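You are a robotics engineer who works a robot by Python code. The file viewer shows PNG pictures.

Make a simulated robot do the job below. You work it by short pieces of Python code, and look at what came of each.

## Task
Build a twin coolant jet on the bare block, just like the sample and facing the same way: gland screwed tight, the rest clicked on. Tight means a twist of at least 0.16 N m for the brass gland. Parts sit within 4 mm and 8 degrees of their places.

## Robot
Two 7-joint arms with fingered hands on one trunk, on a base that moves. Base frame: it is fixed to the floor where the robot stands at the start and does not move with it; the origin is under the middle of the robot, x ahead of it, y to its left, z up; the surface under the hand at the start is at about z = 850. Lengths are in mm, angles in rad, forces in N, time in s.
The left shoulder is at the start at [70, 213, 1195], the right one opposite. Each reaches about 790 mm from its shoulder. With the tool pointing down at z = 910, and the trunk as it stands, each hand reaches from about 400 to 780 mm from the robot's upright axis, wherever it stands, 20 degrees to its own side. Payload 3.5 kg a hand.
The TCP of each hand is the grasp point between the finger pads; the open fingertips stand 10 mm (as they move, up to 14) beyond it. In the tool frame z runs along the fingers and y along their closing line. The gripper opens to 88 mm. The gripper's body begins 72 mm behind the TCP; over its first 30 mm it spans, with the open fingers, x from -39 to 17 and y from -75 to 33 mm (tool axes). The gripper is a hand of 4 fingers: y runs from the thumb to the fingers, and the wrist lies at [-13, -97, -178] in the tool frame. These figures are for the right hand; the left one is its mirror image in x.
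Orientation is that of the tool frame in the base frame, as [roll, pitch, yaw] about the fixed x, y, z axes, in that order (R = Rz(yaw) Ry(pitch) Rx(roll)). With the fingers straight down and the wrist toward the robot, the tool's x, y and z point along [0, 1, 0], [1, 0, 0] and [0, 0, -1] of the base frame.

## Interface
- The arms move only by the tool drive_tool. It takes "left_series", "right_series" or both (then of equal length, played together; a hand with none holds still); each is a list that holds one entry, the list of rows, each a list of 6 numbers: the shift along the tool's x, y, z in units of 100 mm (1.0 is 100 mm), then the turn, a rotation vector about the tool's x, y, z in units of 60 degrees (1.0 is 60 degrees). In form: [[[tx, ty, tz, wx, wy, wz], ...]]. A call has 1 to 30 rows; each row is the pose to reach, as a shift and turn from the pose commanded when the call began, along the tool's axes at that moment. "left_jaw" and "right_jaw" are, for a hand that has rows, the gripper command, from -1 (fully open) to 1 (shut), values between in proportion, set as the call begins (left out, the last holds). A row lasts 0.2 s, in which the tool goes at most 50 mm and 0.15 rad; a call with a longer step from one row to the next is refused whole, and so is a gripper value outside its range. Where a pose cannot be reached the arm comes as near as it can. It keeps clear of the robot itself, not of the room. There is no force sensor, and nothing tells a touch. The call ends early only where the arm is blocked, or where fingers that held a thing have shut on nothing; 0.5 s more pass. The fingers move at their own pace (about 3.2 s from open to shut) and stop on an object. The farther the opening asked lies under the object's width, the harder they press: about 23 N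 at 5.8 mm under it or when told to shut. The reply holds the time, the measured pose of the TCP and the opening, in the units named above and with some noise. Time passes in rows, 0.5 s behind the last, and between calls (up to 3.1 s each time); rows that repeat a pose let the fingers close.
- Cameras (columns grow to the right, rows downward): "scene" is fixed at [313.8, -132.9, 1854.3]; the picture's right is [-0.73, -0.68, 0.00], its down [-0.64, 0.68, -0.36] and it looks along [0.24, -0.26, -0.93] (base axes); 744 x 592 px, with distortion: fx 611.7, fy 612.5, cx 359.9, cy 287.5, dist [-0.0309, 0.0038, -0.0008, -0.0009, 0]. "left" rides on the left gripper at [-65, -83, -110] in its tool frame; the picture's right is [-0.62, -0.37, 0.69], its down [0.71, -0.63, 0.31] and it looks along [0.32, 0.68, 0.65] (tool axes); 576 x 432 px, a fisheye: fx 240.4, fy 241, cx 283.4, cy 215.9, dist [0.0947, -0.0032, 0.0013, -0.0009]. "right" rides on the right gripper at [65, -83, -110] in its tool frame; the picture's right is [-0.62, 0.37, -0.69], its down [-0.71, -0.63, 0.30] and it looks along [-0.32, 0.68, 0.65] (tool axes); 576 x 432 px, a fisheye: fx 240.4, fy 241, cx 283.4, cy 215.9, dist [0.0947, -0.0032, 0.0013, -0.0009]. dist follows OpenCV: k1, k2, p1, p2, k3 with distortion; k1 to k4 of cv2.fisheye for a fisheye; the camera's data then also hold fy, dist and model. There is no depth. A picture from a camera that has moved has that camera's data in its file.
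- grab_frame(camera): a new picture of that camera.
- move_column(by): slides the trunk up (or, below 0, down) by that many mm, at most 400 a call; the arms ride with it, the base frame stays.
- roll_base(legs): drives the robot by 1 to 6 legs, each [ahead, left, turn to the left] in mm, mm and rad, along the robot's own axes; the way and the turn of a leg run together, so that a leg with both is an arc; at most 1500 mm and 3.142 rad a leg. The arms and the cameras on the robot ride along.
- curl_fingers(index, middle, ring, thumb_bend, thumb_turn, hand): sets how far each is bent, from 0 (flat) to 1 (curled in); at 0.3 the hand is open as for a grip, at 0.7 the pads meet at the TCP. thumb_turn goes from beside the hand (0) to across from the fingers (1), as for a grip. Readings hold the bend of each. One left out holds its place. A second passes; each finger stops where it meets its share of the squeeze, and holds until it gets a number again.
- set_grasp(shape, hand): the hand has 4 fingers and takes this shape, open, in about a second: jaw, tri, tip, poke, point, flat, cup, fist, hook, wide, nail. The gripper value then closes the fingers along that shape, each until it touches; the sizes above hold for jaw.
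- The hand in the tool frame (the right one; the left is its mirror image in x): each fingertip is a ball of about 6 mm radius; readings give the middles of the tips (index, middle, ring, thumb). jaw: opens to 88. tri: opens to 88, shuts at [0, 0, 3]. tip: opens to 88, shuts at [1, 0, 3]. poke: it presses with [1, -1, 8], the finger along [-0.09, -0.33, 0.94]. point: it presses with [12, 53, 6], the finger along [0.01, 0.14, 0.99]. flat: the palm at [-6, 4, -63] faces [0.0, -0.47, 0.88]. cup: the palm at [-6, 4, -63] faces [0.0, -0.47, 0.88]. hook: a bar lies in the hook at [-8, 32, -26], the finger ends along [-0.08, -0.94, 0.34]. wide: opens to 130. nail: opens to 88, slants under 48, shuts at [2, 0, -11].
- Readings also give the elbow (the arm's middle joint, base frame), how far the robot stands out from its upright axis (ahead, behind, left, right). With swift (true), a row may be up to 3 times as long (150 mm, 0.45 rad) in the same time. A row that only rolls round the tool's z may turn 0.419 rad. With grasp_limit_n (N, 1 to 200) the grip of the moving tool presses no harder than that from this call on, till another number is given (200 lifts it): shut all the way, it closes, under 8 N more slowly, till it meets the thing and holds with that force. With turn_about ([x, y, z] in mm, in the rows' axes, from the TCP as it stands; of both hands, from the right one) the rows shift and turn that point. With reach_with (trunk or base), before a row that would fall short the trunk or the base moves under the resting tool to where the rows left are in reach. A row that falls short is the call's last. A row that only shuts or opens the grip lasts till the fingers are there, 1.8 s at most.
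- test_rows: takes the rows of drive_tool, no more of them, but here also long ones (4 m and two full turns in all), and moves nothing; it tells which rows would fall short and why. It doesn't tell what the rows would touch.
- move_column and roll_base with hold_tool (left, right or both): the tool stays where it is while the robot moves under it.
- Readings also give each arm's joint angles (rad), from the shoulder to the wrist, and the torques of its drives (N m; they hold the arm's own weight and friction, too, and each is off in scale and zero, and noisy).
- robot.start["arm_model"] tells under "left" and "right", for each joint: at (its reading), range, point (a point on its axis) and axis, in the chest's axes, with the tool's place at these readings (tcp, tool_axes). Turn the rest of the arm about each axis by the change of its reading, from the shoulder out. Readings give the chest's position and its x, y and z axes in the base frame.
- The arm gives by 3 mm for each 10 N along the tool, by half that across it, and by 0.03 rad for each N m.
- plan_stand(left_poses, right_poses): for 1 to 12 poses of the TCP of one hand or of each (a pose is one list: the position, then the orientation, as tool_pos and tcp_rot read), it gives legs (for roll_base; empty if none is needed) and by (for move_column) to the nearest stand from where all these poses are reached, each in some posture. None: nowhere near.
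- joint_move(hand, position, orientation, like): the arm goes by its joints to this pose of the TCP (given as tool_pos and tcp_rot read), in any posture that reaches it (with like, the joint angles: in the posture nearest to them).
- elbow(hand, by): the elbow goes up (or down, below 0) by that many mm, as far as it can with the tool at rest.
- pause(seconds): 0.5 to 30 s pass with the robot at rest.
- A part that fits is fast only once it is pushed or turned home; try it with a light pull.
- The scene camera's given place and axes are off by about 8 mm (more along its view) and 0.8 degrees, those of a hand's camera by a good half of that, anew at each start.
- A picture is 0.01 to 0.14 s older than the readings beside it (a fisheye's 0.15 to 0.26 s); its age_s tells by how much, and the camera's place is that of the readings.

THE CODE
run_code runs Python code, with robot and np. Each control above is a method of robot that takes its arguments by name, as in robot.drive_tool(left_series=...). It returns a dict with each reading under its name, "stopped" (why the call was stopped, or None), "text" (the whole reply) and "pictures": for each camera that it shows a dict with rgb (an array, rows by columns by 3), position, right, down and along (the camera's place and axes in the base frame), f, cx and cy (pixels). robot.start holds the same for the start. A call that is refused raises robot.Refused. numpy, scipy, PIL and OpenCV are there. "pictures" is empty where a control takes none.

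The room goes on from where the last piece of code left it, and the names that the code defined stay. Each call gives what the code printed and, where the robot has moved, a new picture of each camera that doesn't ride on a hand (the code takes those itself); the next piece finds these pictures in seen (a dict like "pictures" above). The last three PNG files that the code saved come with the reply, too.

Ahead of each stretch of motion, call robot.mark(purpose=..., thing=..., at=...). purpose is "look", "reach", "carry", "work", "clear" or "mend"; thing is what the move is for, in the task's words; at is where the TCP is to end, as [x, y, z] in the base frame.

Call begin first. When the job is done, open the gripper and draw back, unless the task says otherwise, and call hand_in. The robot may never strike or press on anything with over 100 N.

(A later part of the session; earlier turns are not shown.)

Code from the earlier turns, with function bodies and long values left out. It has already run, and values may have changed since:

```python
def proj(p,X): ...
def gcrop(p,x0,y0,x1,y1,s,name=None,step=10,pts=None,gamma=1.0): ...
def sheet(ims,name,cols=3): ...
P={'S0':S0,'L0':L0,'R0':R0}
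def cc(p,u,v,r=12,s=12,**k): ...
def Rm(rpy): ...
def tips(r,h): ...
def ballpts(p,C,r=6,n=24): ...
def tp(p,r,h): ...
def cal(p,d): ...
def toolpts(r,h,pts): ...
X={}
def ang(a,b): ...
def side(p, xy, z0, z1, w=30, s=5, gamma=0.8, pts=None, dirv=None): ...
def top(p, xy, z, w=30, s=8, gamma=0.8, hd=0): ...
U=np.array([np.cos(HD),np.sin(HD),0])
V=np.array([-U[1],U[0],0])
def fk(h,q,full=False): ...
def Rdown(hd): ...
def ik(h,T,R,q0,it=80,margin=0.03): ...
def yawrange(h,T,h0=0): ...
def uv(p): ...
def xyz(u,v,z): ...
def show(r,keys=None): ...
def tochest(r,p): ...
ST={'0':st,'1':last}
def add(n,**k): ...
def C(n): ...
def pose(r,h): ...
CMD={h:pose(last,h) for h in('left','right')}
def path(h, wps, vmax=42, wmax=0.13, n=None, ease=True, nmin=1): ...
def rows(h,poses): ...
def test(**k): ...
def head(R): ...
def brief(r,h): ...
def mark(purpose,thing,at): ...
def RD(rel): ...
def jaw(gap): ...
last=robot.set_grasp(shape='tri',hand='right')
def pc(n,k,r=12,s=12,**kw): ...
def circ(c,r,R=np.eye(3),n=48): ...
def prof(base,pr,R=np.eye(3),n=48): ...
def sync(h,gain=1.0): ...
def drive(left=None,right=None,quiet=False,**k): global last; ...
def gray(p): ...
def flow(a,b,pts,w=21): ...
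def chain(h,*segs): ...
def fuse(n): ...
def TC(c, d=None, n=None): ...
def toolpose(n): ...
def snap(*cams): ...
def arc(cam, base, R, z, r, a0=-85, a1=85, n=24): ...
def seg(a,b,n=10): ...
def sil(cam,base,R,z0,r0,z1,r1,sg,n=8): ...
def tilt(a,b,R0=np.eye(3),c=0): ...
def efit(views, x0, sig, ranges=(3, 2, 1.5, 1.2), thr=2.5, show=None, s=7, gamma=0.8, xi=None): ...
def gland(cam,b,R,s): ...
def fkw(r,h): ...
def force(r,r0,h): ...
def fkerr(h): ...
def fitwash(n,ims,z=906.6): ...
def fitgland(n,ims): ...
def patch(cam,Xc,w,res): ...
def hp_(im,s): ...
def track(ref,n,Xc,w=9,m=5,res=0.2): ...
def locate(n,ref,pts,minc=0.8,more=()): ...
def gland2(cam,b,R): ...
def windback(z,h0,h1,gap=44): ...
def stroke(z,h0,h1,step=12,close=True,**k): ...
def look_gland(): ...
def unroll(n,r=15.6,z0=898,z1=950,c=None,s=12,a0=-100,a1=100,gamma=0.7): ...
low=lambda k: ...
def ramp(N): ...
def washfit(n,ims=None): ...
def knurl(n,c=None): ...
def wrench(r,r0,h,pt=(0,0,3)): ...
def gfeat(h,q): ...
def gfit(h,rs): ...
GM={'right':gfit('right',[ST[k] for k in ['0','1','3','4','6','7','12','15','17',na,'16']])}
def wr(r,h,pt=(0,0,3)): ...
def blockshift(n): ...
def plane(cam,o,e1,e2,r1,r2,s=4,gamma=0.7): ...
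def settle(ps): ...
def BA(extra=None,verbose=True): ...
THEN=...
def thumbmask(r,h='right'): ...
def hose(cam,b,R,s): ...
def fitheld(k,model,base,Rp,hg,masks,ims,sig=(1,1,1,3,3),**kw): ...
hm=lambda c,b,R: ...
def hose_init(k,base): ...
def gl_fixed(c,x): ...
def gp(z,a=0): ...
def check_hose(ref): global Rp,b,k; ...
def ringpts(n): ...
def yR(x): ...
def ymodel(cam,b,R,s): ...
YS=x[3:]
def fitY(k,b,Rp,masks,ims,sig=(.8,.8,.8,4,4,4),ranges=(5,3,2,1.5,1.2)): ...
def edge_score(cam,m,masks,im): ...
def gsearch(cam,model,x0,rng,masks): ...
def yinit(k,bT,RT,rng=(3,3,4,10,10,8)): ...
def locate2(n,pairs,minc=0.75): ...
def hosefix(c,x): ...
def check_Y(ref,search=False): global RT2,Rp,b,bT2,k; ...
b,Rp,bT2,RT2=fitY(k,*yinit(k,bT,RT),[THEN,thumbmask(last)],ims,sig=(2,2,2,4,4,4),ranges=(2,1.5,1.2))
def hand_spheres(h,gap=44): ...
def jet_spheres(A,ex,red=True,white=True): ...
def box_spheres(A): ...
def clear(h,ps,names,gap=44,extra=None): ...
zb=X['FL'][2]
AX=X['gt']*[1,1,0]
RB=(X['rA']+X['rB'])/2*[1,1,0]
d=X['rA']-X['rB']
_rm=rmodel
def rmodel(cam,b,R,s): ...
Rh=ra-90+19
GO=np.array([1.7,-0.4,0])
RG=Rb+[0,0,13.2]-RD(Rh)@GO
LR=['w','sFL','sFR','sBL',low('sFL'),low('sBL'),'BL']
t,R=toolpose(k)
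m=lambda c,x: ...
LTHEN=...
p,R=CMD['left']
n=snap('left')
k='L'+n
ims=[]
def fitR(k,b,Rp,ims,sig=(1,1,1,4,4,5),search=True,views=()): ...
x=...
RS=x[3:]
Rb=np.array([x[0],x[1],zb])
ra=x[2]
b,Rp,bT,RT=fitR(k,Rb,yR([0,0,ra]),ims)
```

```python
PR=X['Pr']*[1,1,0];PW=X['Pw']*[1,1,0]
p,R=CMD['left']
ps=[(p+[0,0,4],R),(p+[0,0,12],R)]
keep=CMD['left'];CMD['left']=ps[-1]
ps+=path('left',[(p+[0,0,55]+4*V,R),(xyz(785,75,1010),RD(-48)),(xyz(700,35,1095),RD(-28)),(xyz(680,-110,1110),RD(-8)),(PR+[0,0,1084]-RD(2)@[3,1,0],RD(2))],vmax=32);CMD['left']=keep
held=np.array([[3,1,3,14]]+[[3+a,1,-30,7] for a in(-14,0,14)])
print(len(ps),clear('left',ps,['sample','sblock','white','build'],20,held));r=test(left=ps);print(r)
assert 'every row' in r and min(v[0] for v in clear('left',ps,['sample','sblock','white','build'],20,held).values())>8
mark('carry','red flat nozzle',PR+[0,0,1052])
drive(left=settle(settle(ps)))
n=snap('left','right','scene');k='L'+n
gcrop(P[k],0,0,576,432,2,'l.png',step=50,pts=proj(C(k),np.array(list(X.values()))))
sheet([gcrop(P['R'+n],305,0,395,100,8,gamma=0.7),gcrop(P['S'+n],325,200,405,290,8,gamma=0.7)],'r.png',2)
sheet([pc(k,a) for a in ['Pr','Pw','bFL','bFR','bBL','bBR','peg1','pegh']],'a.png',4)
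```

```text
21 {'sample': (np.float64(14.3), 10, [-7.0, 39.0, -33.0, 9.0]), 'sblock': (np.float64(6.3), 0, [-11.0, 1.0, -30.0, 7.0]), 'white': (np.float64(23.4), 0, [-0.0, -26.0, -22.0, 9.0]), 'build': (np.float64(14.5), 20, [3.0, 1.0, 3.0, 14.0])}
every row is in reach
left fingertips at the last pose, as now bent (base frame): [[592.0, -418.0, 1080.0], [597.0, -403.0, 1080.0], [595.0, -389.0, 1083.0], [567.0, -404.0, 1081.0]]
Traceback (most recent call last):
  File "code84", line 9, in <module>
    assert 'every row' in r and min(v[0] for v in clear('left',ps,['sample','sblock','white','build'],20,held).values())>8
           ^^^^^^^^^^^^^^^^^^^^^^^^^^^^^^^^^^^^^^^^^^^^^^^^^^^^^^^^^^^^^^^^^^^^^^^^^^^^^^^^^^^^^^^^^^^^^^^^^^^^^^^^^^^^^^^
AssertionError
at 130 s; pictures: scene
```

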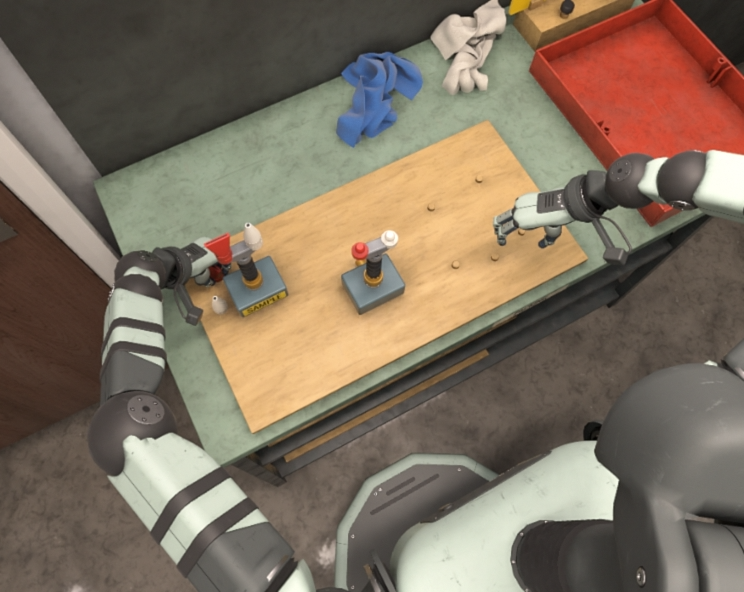

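```python
p,R=CMD['left']
ps=[(p+[0,0,4],R),(p+[0,0,12],R)]
keep=CMD['left'];CMD['left']=ps[-1]
ps+=path('left',[(p+[0,0,55]+8*V,R),(xyz(780,100,1020),RD(-46)),(xyz(685,45,1110),RD(-26)),(xyz(672,-110,1118),RD(-8)),(PR+[0,0,1084]-RD(2)@[3,1,0],RD(2))],vmax=32);CMD['left']=keep
cl=clear('left',ps,['sample','white','build'],20,held);print(len(ps),cl)
assert cl['sample'][0]>25
mark('carry','red flat nozzle',PR+[0,0,1052])
drive(left=settle(settle(ps)))
n=snap('left','right','scene');k='L'+n
gcrop(P[k],0,0,576,432,2,'l.png',step=50,pts=proj(C(k),np.array(list(X.values()))))
sheet([gcrop(P['R'+n],305,0,395,100,8,gamma=0.7),gcrop(P['S'+n],325,200,405,290,8,gamma=0.7)],'r.png',2)
sheet([pc(k,a) for a in ['Pr','Pw','bFL','bFR','bBL','bBR','peg1','pegh']],'a.png',4)
```

```text
23 {'sample': (np.float64(36.2), 4, [-2.0, 7.0, -86.0, 17.0]), 'white': (np.float64(23.4), 0, [-0.0, -26.0, -22.0, 9.0]), 'build': (np.float64(14.5), 22, [3.0, 1.0, 3.0, 14.0])}
left t 135.1 pos [ 579.6 -405.9 1083.5] err [-1.13  1.29 -0.5 ] rot err [-0.17 -0.34 -0.12] hd -17.1 gap 15.3 
  tips [[-3.3, 13.6, 3.2], [10.8, 14.6, 3.0], [23.5, 8.0, 1.0], [1.2, -15.3, 1.9]] bend [0.64, 0.63, 0.68, 0.61, 1.0] 
  q [2.393, -0.094, 1.08, 1.702, 1.065, -0.105, 0.236] tau [12.27, 4.22, 3.63, -3.84, 0.35, 0.34, 0.08] chest z 1194.6
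   {"left joints allow a turn about the tool's z of": [3.142, -0.349]}
snap 58
at 135 s; pictures: scene, l.png, r.png, a.png
```

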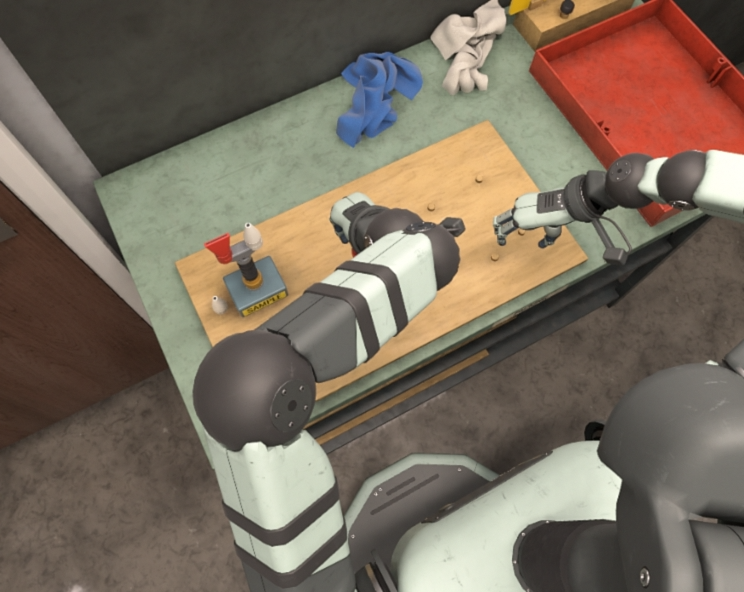

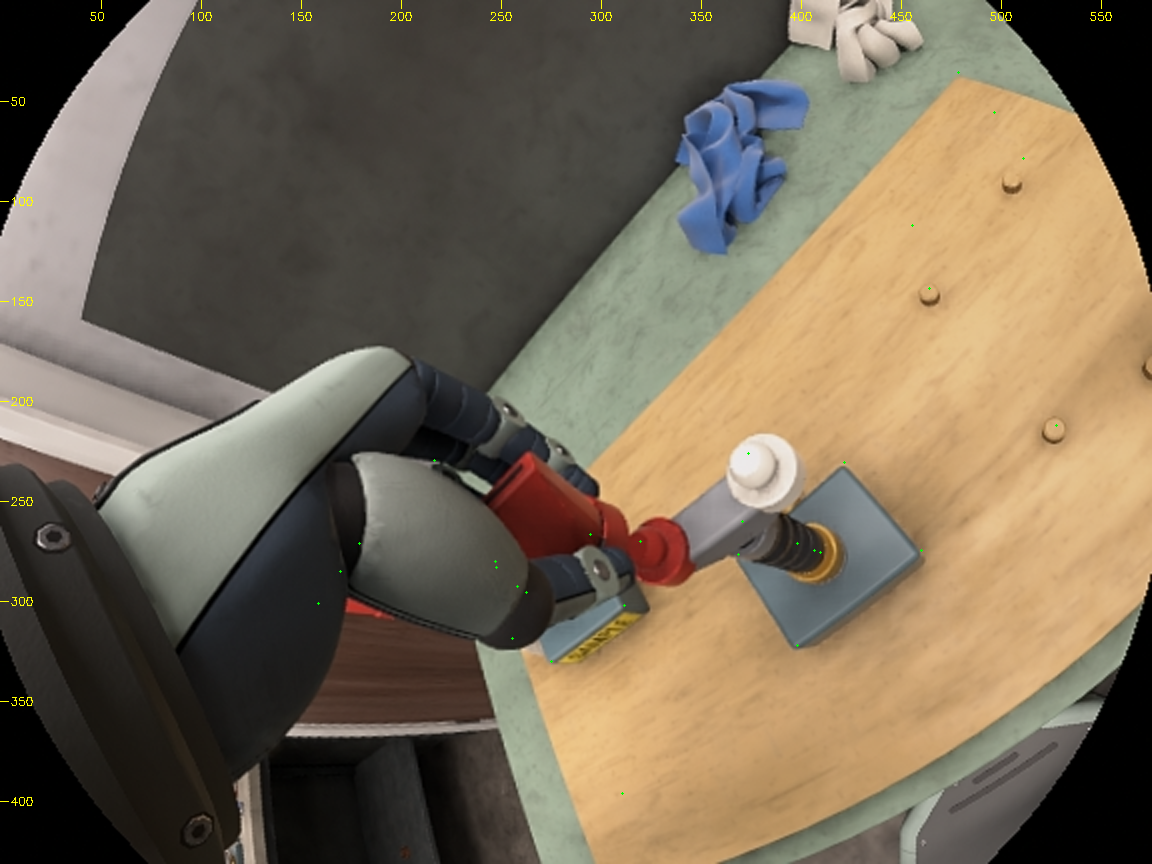

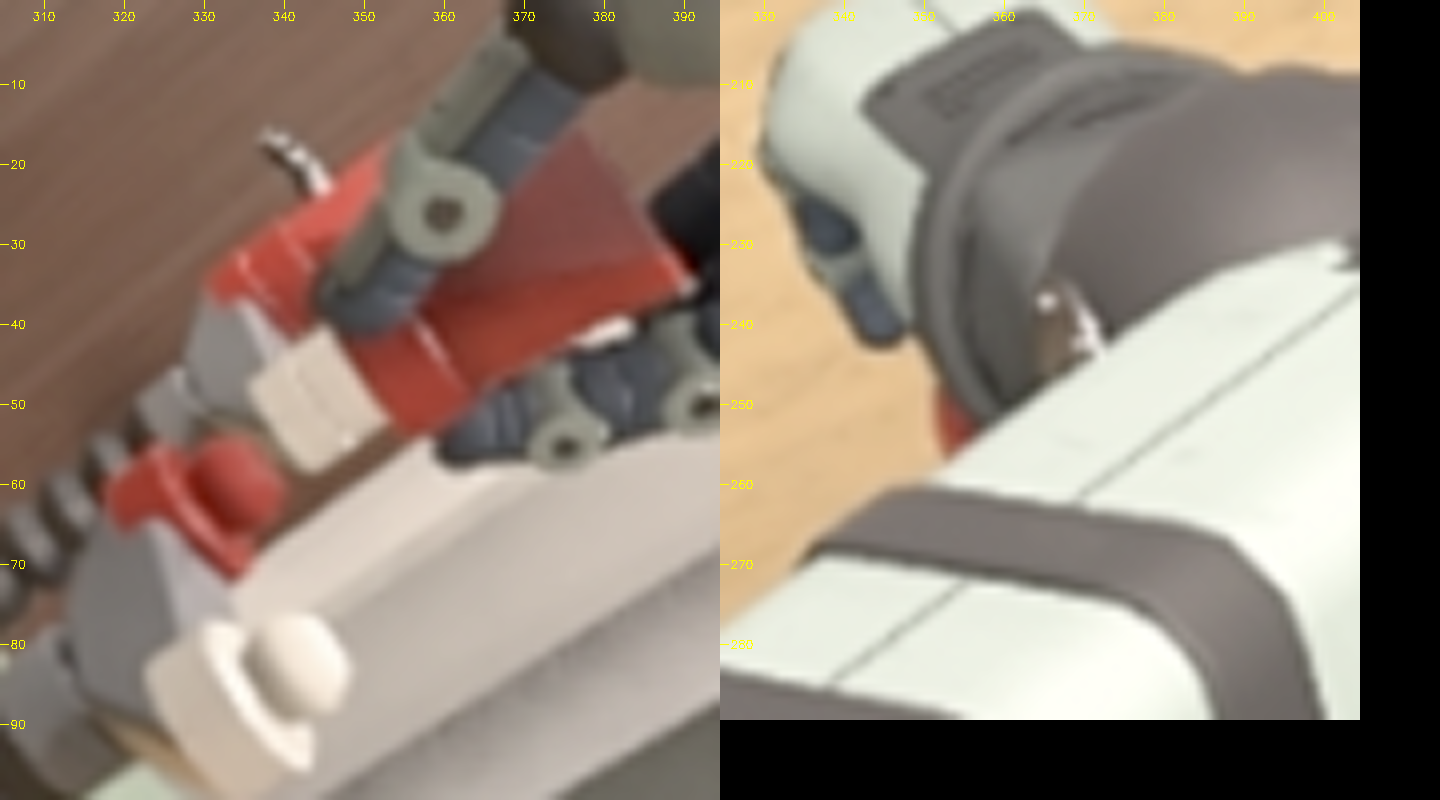

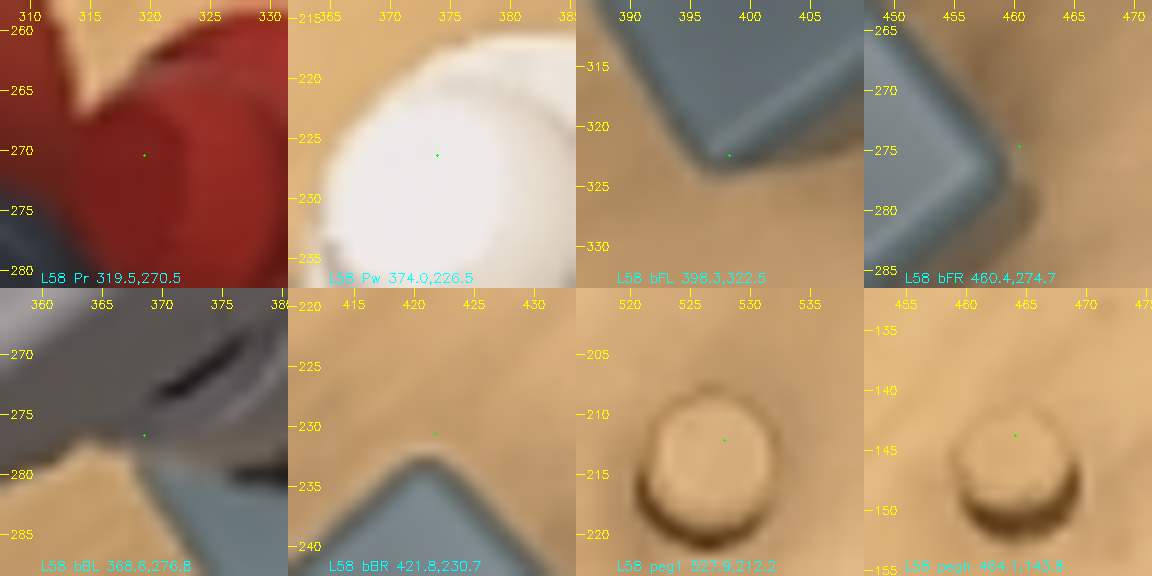

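```python
add('L58',Pr=(318.1,273.3),Pw=(372.5,229.5),bFL=(397.0,324.6),bFR=(459.6,277.0),bBR=(420.9,232.1),peg1=(526.7,213.7))
BA(verbose=['gt','Pr','Pw'])
LRc=['peg1','peg2','peg3','BR','FL','bFL','bFR','bBR','pegh']
locate2('R58',[('R55',LRc)]);ims=[]
def cups(cam,b,R,which='rw'):
    a,r,hc,hp=YS[:4];ex=R[:,0];o=[]
    if 'r' in which: o+=[arc(cam,b+a*ex,R,hc,r,-135,135,30),arc(cam,b+a*ex,R,hp,5,-180,160,12)]
    if 'w' in which: o+=[arc(cam,b-a*ex,R,hc,r,-140,140,30),arc(cam,b-a*ex,R,YS[7],r,-85,85,16),arc(cam,b-a*ex,R,hp,5,130,230,6)]
    return o
def cups_side(cam,b,R,which='rw'):
    a,r,hc,hp=YS[:4];ex=R[:,0];o=[]
    for s,c in((1,'r'),(-1,'w')):
        if c in which: o+=[sil(cam,b+s*a*ex,R,YS[7]+1,r,hc,r,sg,5) for sg in((1,-1) if s<0 else(-1,))]+[arc(cam,b+s*a*ex,R,hp,5,120,240,5)]
    if 'w' in which: o+=[arc(cam,b-a*ex,R,YS[7],r,-60,60,10)]
    return o
TML=[(268,276),(286,272),(298,268),(312,270),(319,280),(319,310),(268,320)]
yx=efit([(C('L58'),lambda c,x:cups(c,x[:3],yR([0,0,x[3]])),[TML,[(280,240),(316,248),(316,275),(280,275)]]),(C('R58'),lambda c,x:cups_side(c,x[:3],yR([0,0,x[3]])),[])],[*AX[:2],1003.2,67.2],[2,2,2,3],show=ims,ranges=(2,1.5,1.2),s=6,gamma=0.7)
YT=yR([0,0,yx[3]])[:,0];PR=(yx[:3]+YS[0]*YT)*[1,1,0];PW=(yx[:3]-YS[0]*YT)*[1,1,0];ZS=yx[2]+YS[2];print(PR,PW,'seat',ZS)
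def rside(cam,b,R):
    r,hc,ht,a,t,e=RS;W=lambda x,y,z:np.array(b)+R@np.array([x,y,z])
    return [arc(cam,b,R,0,r,-20,80,10),sil(cam,b,R,0,r,hc,r,1,4),seg(W(-a,0,ht),W(a,0,ht),10),seg(W(-a,t,ht),sil(cam,b,R,hc,r-e,hc+1,r-e,1,2)[0][0],10),seg(W(a,-t,ht),W(a*0.72,-t-3,ht-11),4)]
t,R=toolpose('L58');print('cmd err',t-CMD['left'][0])
b,Rp,_,_=fitR('L58',t+R@[3.5,1,10.5],R@RT,[],sig=(1,1,1,4,4,5))
rv=lambda n:[(C('R'+n),lambda c,x:rside(c,x[:3]-10*yR(x[3:])[:,2],yR(x[3:])),[])]
b,Rp,bT,RT=fitR('L58',b,Rp,ims,sig=(2,2,2,4,4,5),search=False,views=rv('58'))
sheet(ims,'a.png',2)
```

```text
gt [ 572.84 -426.35  946.4 ] [0.49 0.42 0.69] {'R33': 0.5, 'S0': 0.3, 'L33': 0.0, 'R21': 0.3, 'R22': 0.1}
Pr [ 582.4  -404.36 1052.64] [0.7  0.52 0.82] {'S0': 0.3, 'R55': 0.1, 'L58': 0.1}
Pw [ 563.88 -448.81 1052.71] [0.68 0.49 0.81] {'S0': 0.1, 'R55': 0.0, 'L58': 0.0}
{'S': array([-9.3 , -0.22, -4.64,  0.5 , -0.09, -0.  ]), 'L': array([-0.01, -1.14,  8.86, -0.36, -0.01, -0.05]), 'R': array([ 0.32,  1.18,  5.85, -0.19,  0.25, -0.13])} 79.59287964560411
{'R22': array([ 0.28, -0.38, -0.21,  0.2 ,  0.  , -0.26]), 'L33': array([-0.07,  0.14,  0.18, -0.03, -0.01, -0.02]), 'R33': array([-0.67, -0.1 ,  0.01, -0.02, -0.03,  0.07]), 'R44': array([ 0.05,  0.39, -0.17, -0.03,  0.07, -0.05]), 'L55': array([-0.43,  0.09,  0.46,  0.06, -0.01,  0.07]), 'R55': array([ 0.32, -0.06,  0.39, -0.03, -0.08,  0.06]), 'L58': array([ 0.47, -1.18, -0.07,  0.09,  0.08, -0.01])}
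R58 ncc [0.99, 0.98, 0.99, 0.95, 0.95, 0.98, 0.98, 0.99, 0.98] DP [ 0.08 -0.27  0.39  0.01 -0.03  0.06] res [0.17 0.23 0.03 0.12 0.1  0.17 0.14 0.   0.17] tool [ 418.97 -599.43 1009.15]
fit [ 573.33 -426.52 1003.3    66.69] 
 sd [0.11 0.07 0.18 0.16] rms px 0.48 n 119
[ 582.84 -404.45    0.  ] [ 563.82 -448.59    0.  ] seat 1040.707097119203
cmd err [-0.71 -0.69 -0.16]
search [ 584.94 -403.63 1080.96    2.12    1.24   63.58] 26.364423751831055
fit [ 582.35 -403.76 1083.41    2.64   -0.4    69.04] 
 sd [0.62 0.2  0.72 0.25 0.68 1.25] rms px 0.39 n 51
base [ 582.42 -403.3  1073.42] tilt,yaw [ 2.64 -0.4  69.04] in tool [ 5.11  0.88 10.41] grip [4.62 1.01 0.42]
fit [ 580.97 -404.05 1084.66    2.69   -1.02   70.38] 
 sd [0.27 0.09 0.18 0.24 0.5  1.29] rms px 0.45 n 84
base [ 581.15 -403.58 1074.67] tilt,yaw [ 2.69 -1.02 70.38] in tool [ 4.46 -0.25  9.15] grip [ 3.93 -0.21 -0.83]
at 135 s; pictures: a.png
```

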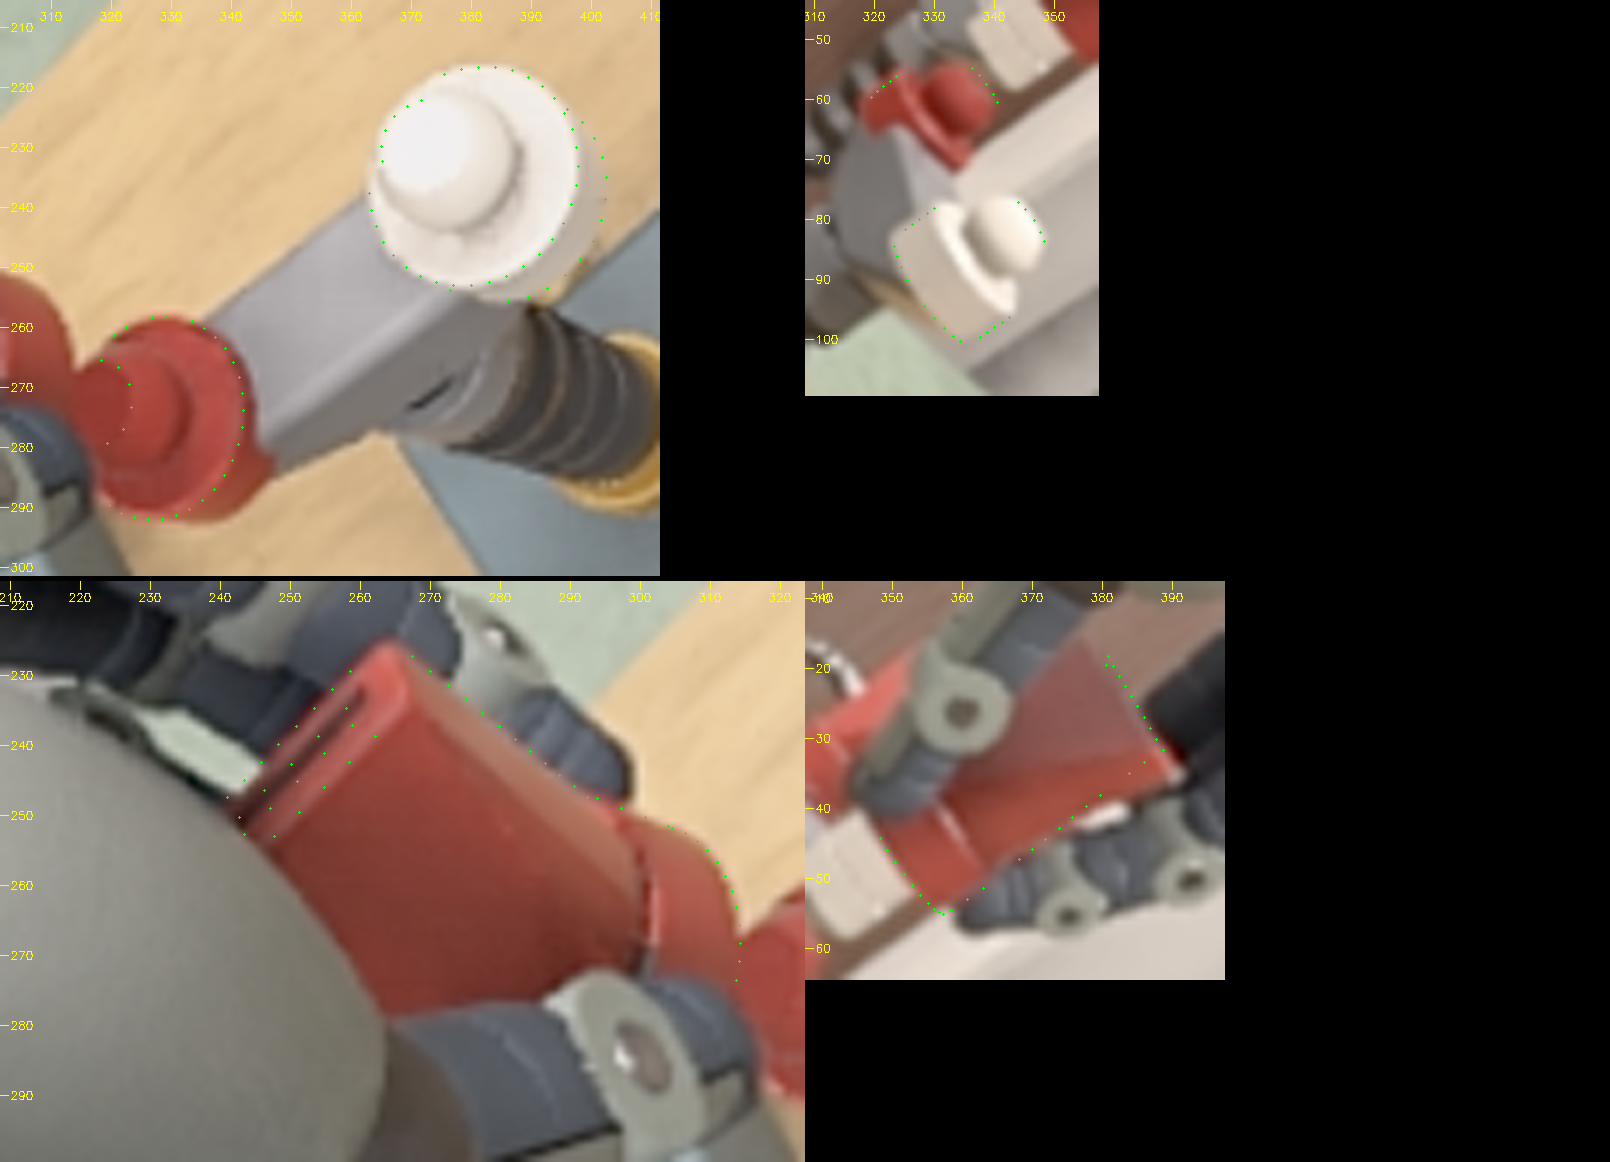

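```python
t,R=toolpose('L58');CMD['left']=(t,R);TG=PR;OFF=np.zeros(3);Rt=yR([0,0,69.5])@RT.T
drive(left=settle(path('left',[gp(1063),gp(1055.5)],vmax=7)))
LL=['peg1','pegh','bFL','bFR','bBR','BR',PW+[0,0,ZS]+9*U-9*V,PW+[0,0,ZS]+12*U]
def check_R(ref,search=True):
    global b,Rp,k,bT2,RT2
    n=snap('left','right');k='L'+n;ims=[]
    locate2(k,[(ref,LL)]);locate2('R'+n,[('R55',LRc)]);t,R=toolpose(k)
    b,Rp,_,_=fitR(k,t+R@bT,R@RT,[],sig=(.7,.7,.7,4,4,8),search=search)
    b,Rp,bT2,RT2=fitR(k,b,Rp,ims,sig=(2,2,2,5,5,15),search=False,views=rv(n))
    print('off',b-TG,'cmd err',t-CMD['left'][0],'F',wr(last,'left',(3,0,8)))
    W=lambda x,y,z:b+Rp@np.array([x,y,z]);cs=[W(i*RS[3],j*RS[4],RS[2]) for i in(-1,1) for j in(-1,1)]
    sheet([gcrop(P[k],230,215,345,300,7,gamma=0.6,pts=proj(C(k),np.vstack([a for a,_ in rmodel(C(k),b,Rp,RS)]))),gcrop(P['R'+n],310,15,385,90,9,gamma=0.8,pts=proj(C('R'+n),np.vstack(cs+[a for a,_ in rside(C('R'+n),b,Rp)[:2]])))],'a.png',2)
check_R('L58')
```

```text
left t 136.8 pos [ 580.8 -407.1 1064.7] err [-1.01  1.19 -0.18] rot err [0.16 0.25 0.38] hd -17.6 gap 15.3 
  tips [[-3.3, 13.6, 3.2], [10.8, 14.6, 3.0], [23.5, 8.0, 1.0], [1.2, -15.3, 1.9]] bend [0.64, 0.63, 0.68, 0.61, 1.0] 
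  q [2.351, -0.059, 1.065, 1.742, 1.018, -0.038, 0.26] tau [11.49, 4.65, 3.45, -3.3, 0.13, 0.52, 0.12] chest z 1194.6
   {"left joints allow a turn about the tool's z of": [3.142, -0.524]}
snap 59
L59 ncc [0.96, 0.95, 0.95, 0.95, 0.97, 0.94, 0.94, 0.91] DP [ 0.01  0.12 -0.01  0.01 -0.02  0.06] res [0.06 0.11 0.31 0.03 0.03 0.06 0.16 0.17] tool [ 581.29 -407.55 1066.07]
R59 ncc [0.98, 0.98, 0.98, 0.95, 0.93, 0.98, 0.98, 0.98, 0.98] DP [ 0.01 -1.19  0.25  0.01  0.01  0.07] res [0.15 0.24 0.01 0.16 0.09 0.02 0.16 0.02 0.01] tool [ 418.9  -599.25 1008.99]
search [ 582.81 -403.97 1066.62    0.27    0.44   65.03] 25.126705169677734
fit [ 582.27 -403.74 1066.8     0.13    0.55   68.24] 
 sd [0.44 0.13 0.53 0.25 0.62 1.22] rms px 0.39 n 51
base [ 582.17 -403.72 1056.8 ] tilt,yaw [ 0.13  0.55 68.24] in tool [ 4.37 -0.31  9.06] grip [ 3.88 -0.23 -0.92]
fit [ 582.67 -403.59 1066.14    0.15    1.09   68.35] 
 sd [0.28 0.1  0.19 0.24 0.5  1.08] rms px 0.44 n 82
base [ 582.48 -403.57 1056.14] tilt,yaw [ 0.15  1.09 68.35] in tool [ 4.64 -0.06  9.71] grip [ 4.17  0.11 -0.28]
off [  -0.35    0.88 1056.14] cmd err [-0.52  0.75  1.19] F [ 0.5  -0.34 -1.28 -0.01 -0.01  0.06]
at 137 s; pictures: scene, a.png
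```

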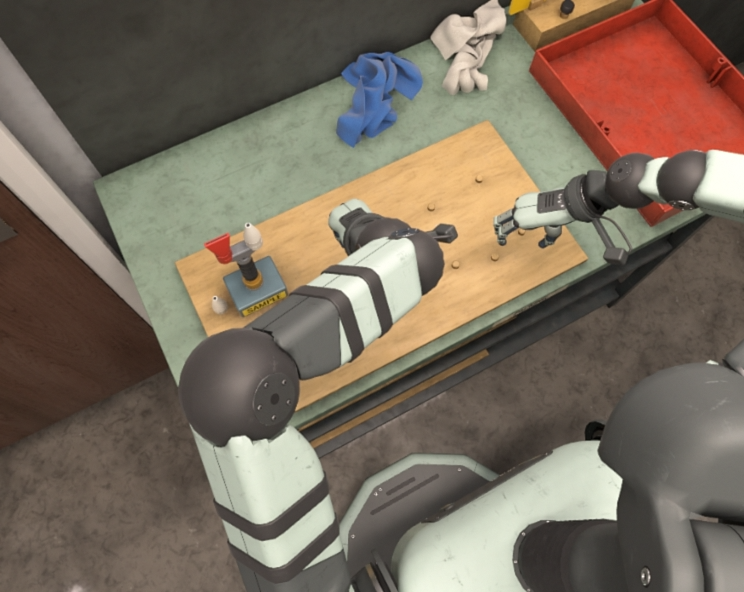

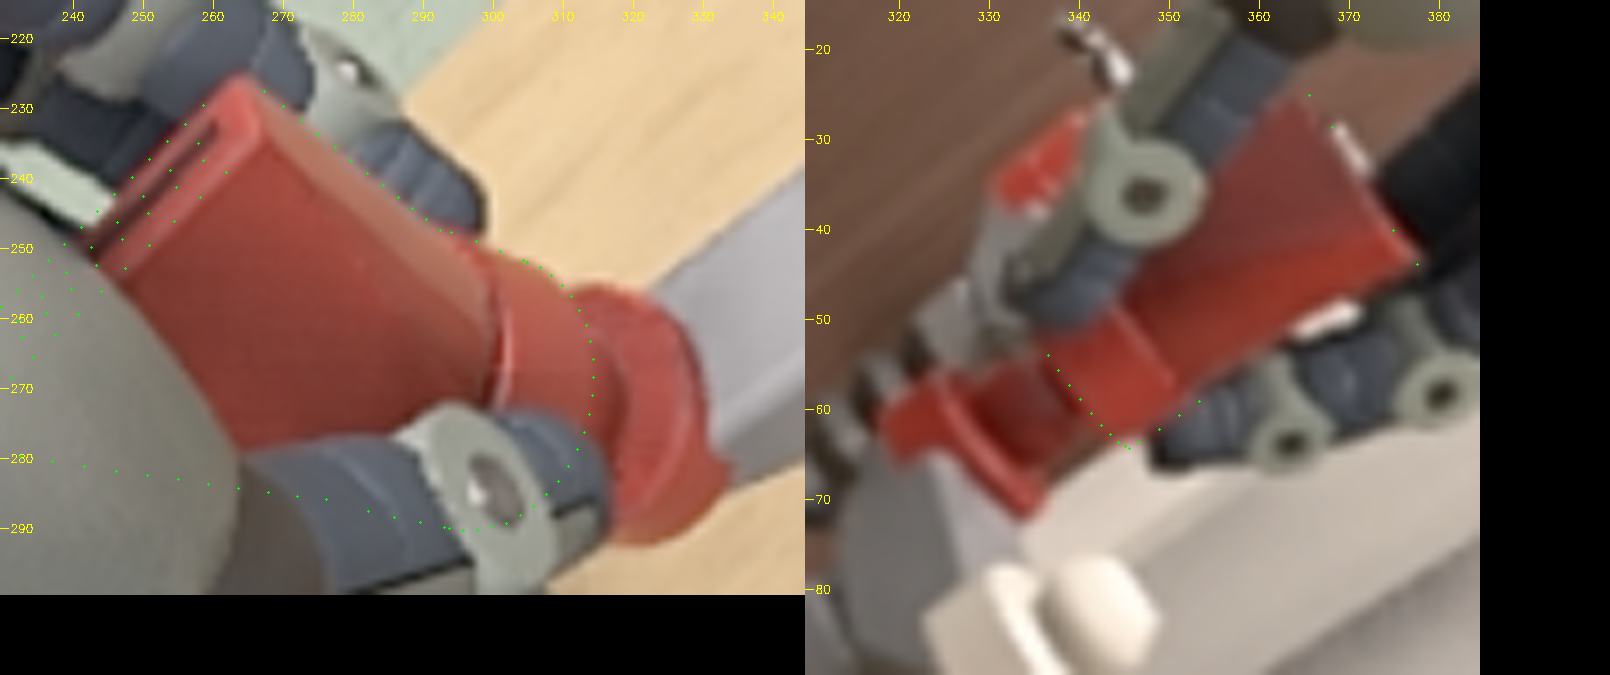

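```python
CMD['left']=(toolpose('L59')[0],CMD['left'][1]);bT=(bT+bT2)/2;RT=RT2;Rt=tilt(0,0,tilt(-0.1,-0.6,Rt),1.0)
drive(left=[gp(z) for z in (1054.5,1052,1049.5,1047.5,1046.5,1046.5)])
check_R('L59')
```

```text
left t 138.5 pos [ 581.6 -407.7 1054.5] err [-0.07  0.64 -1.65] rot err [0.22 0.01 0.22] hd -16.8 gap 15.3 
  tips [[-6.5, 10.6, 3.1], [10.2, 15.0, 3.6], [23.5, 8.0, 1.0], [3.7, -15.0, 2.8]] bend [0.66, 0.62, 0.68, 0.6, 1.0] 
  q [2.332, -0.079, 1.051, 1.747, 1.018, -0.003, 0.291] tau [12.61, 4.25, 3.01, -4.09, 0.68, 0.7, 0.04] chest z 1196.3
   {"left joints allow a turn about the tool's z of": [3.316, -0.349]}
snap 60
L60 ncc [0.98, 0.94, 0.93, 0.97, 0.97, 0.89, 0.93, 0.9] DP [ 0.56  0.5  -0.25  0.09 -0.02  0.04] res [0.17 0.16 0.3  0.17 0.16 0.06 0.02 0.28] tool [ 581.57 -408.07 1053.99]
R60 ncc [0.98, 0.98, 0.98, 0.93, 0.93, 0.97, 0.97, 0.99, 0.98] DP [ 0.09 -0.93  0.29  0.    0.01  0.09] res [0.2  0.24 0.01 0.15 0.09 0.07 0.15 0.03 0.09] tool [ 418.8  -599.35 1009.09]
search [ 581.65 -405.35 1054.24   -2.32    2.22   61.78] 25.63890838623047
fit [ 581.89 -404.93 1053.95   -1.75    1.85   62.69] 
 sd [0.55 0.17 0.71 0.31 0.65 1.45] rms px 0.44 n 51
base [ 581.57 -405.24 1043.96] tilt,yaw [-1.75  1.85 62.69] in tool [ 3.18 -0.96  9.88] grip [ 3.09 -0.6  -0.11]
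fit [ 581.41 -405.05 1054.54   -1.67    1.64   62.43] 
 sd [0.21 0.1  0.18 0.26 0.4  0.99] rms px 0.44 n 84
base [ 581.12 -405.34 1044.54] tilt,yaw [-1.67  1.64 62.43] in tool [ 2.92 -1.35  9.3 ] grip [ 2.81 -1.03 -0.69]
off [  -1.72   -0.89 1044.54] cmd err [-0.1   0.27 -2.16] F [ 1.46  1.02  0.88  0.   -0.01  0.02]
at 138 s; pictures: scene, a.png
```

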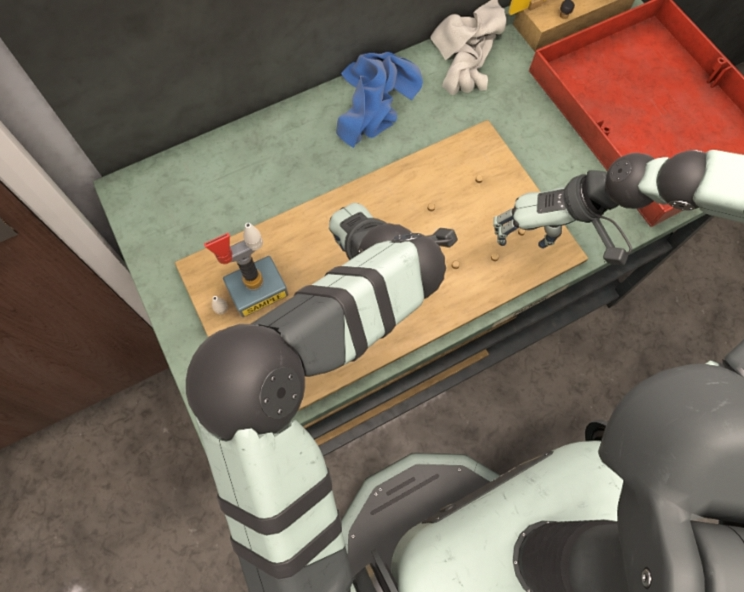

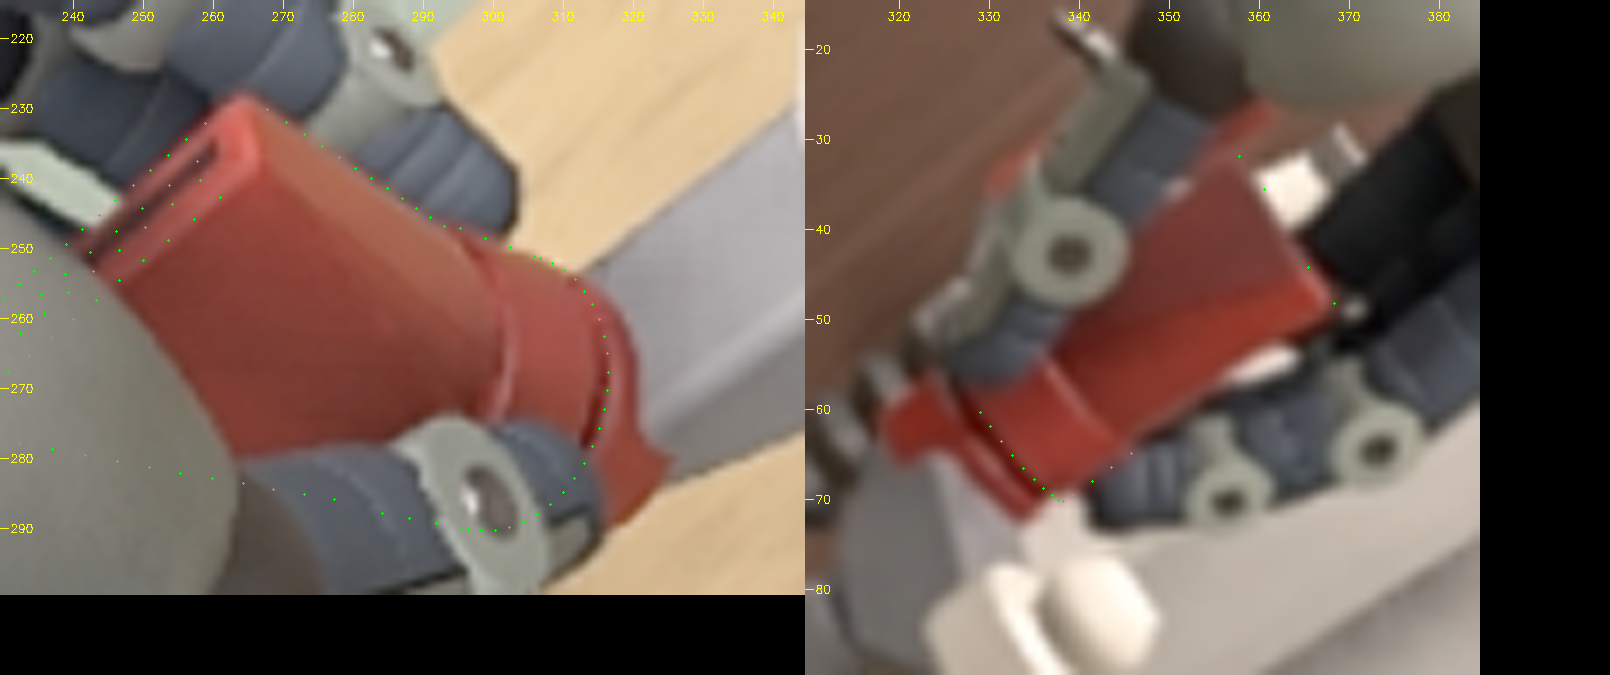

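```python
t,R=toolpose('L60');CMD['left']=(t,CMD['left'][1]);bT=bT2;RT=RT2;OFF=(b-TG)*[0.7,0.7,0];Rt=tilt(0,0,tilt(1.0,-1.0,Rt),7.0)
drive(left=settle(path('left',[gp(1045.0)],vmax=2,wmax=0.05)))
check_R('L60')
```

```text
left t 139.4 pos [ 582.1 -407.8 1054.4] err [-0.17  0.07 -0.02] rot err [0.15 0.26 0.06] hd -10.0 gap 15.3 
  tips [[-4.6, 11.4, 2.6], [9.7, 13.3, 2.7], [23.5, 8.0, 1.0], [1.2, -14.6, 2.0]] bend [0.65, 0.63, 0.68, 0.61, 1.0] 
  q [2.335, -0.152, 1.052, 1.688, 1.1, -0.058, 0.391] tau [12.38, 5.0, 2.8, -4.64, 0.59, 0.82, 0.1] chest z 1196.3
   {"left joints allow a turn about the tool's z of": [3.316, -0.175]}
snap 61
L61 ncc [0.96, 0.95, 0.92, 0.94, 0.96, 0.9, 0.9, 0.86] DP [-1.22  2.4  -0.6   0.77  0.38  0.73] res [0.13 0.04 0.07 0.26 0.04 0.42 0.43 0.35] tool [ 581.9  -407.77 1055.28]
R61 ncc [0.98, 0.97, 0.98, 0.94, 0.92, 0.98, 0.96, 0.98, 0.97] DP [-0.16  0.08 -0.51 -0.   -0.03  0.08] res [0.14 0.19 0.13 0.06 0.1  0.12 0.31 0.15 0.03] tool [ 418.55 -599.27 1009.41]
search [ 580.62 -405.65 1056.3    -2.3     2.73   61.6 ] 26.939619064331055
fit [ 580.89 -405.2  1055.65   -1.9     2.73   63.14] 
 sd [0.46 0.19 0.59 0.33 0.58 1.2 ] rms px 0.45 n 51
base [ 580.41 -405.53 1045.67] tilt,yaw [-1.9   2.73 63.14] in tool [ 2.18 -2.08  9.51] grip [ 2.31 -1.48 -0.47]
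fit [ 581.07 -405.18 1055.47   -1.78    2.85   62.43] 
 sd [0.21 0.1  0.18 0.29 0.38 0.96] rms px 0.45 n 84
base [ 580.57 -405.49 1045.48] tilt,yaw [-1.78  2.85 62.43] in tool [ 2.25 -1.94  9.7 ] grip [ 2.38 -1.31 -0.28]
off [  -2.27   -1.03 1045.48] cmd err [-0.37  0.11  0.86] F [ 1.96 -0.17  0.78  0.01  0.    0.04]
at 139 s; pictures: scene, a.png
```

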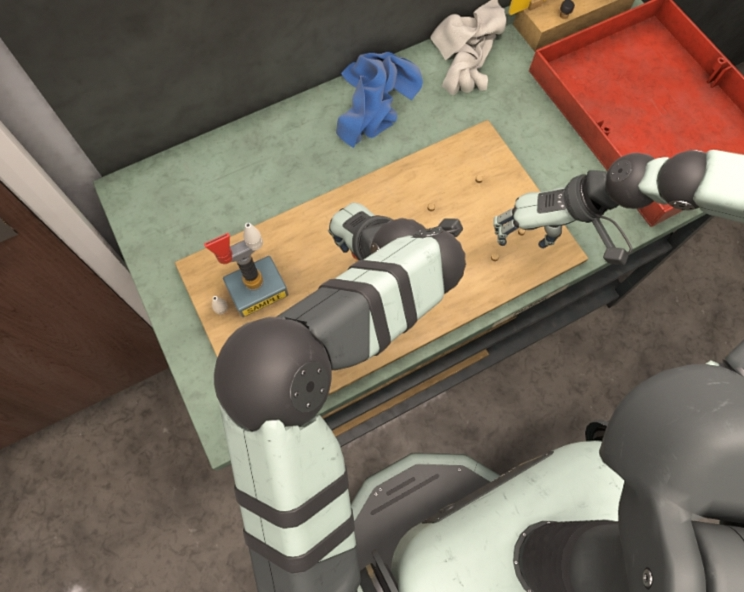

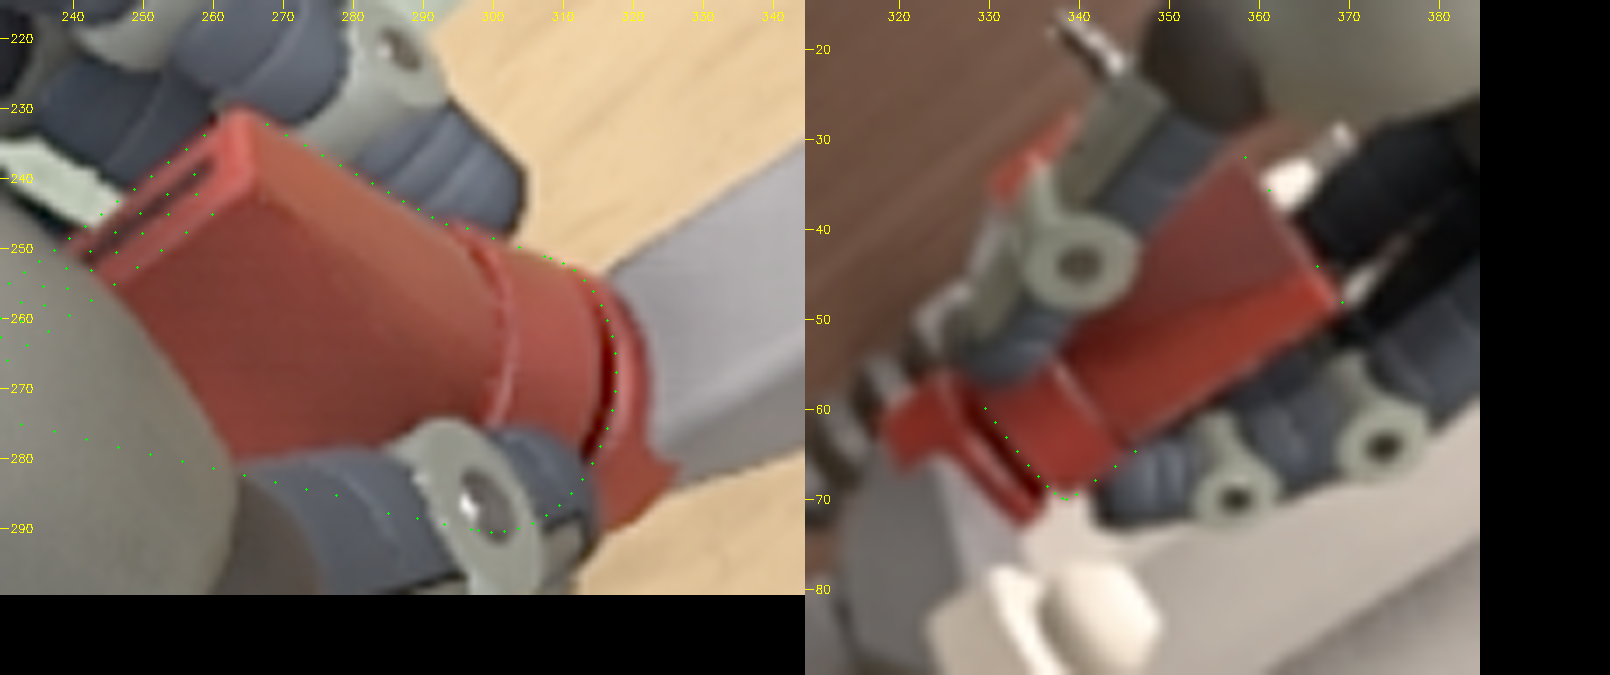

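```python
BM=[(306,250),(330,250),(330,295),(306,295)]
def fit_on_ball(n,ims,y0=63,z0=1045,base_mask=True):
    m=lambda c,x:rmodel(c,x[:3],yR(x[3:]),RS)
    return efit([(C('L'+n),m,[LTHEN,thumbmask(ST[n],'left')]+[BM]*base_mask),(C('R'+n),lambda c,x:rside(c,x[:3],yR(x[3:])),[])],[*PR[:2],z0,0,0,y0],[.4,.4,2,2,2,15],show=ims,ranges=(3,2,1.5,1.2),gamma=0.6,thr=1.8)
ims=[]
for n_ in('60','61'): fit_on_ball(n_,ims)
sheet(ims,'a.png',2)
```

```text
fit [ 582.72 -404.83 1044.56   -1.16   -0.41   64.  ] 
 sd [0.37 0.18 0.21 0.31 0.56 1.03] rms px 0.49 n 70
fit [ 582.8  -404.6  1045.42   -1.03    0.15   64.53] 
 sd [0.35 0.19 0.19 0.35 0.55 1.21] rms px 0.41 n 70
at 139 s; pictures: a.png
```

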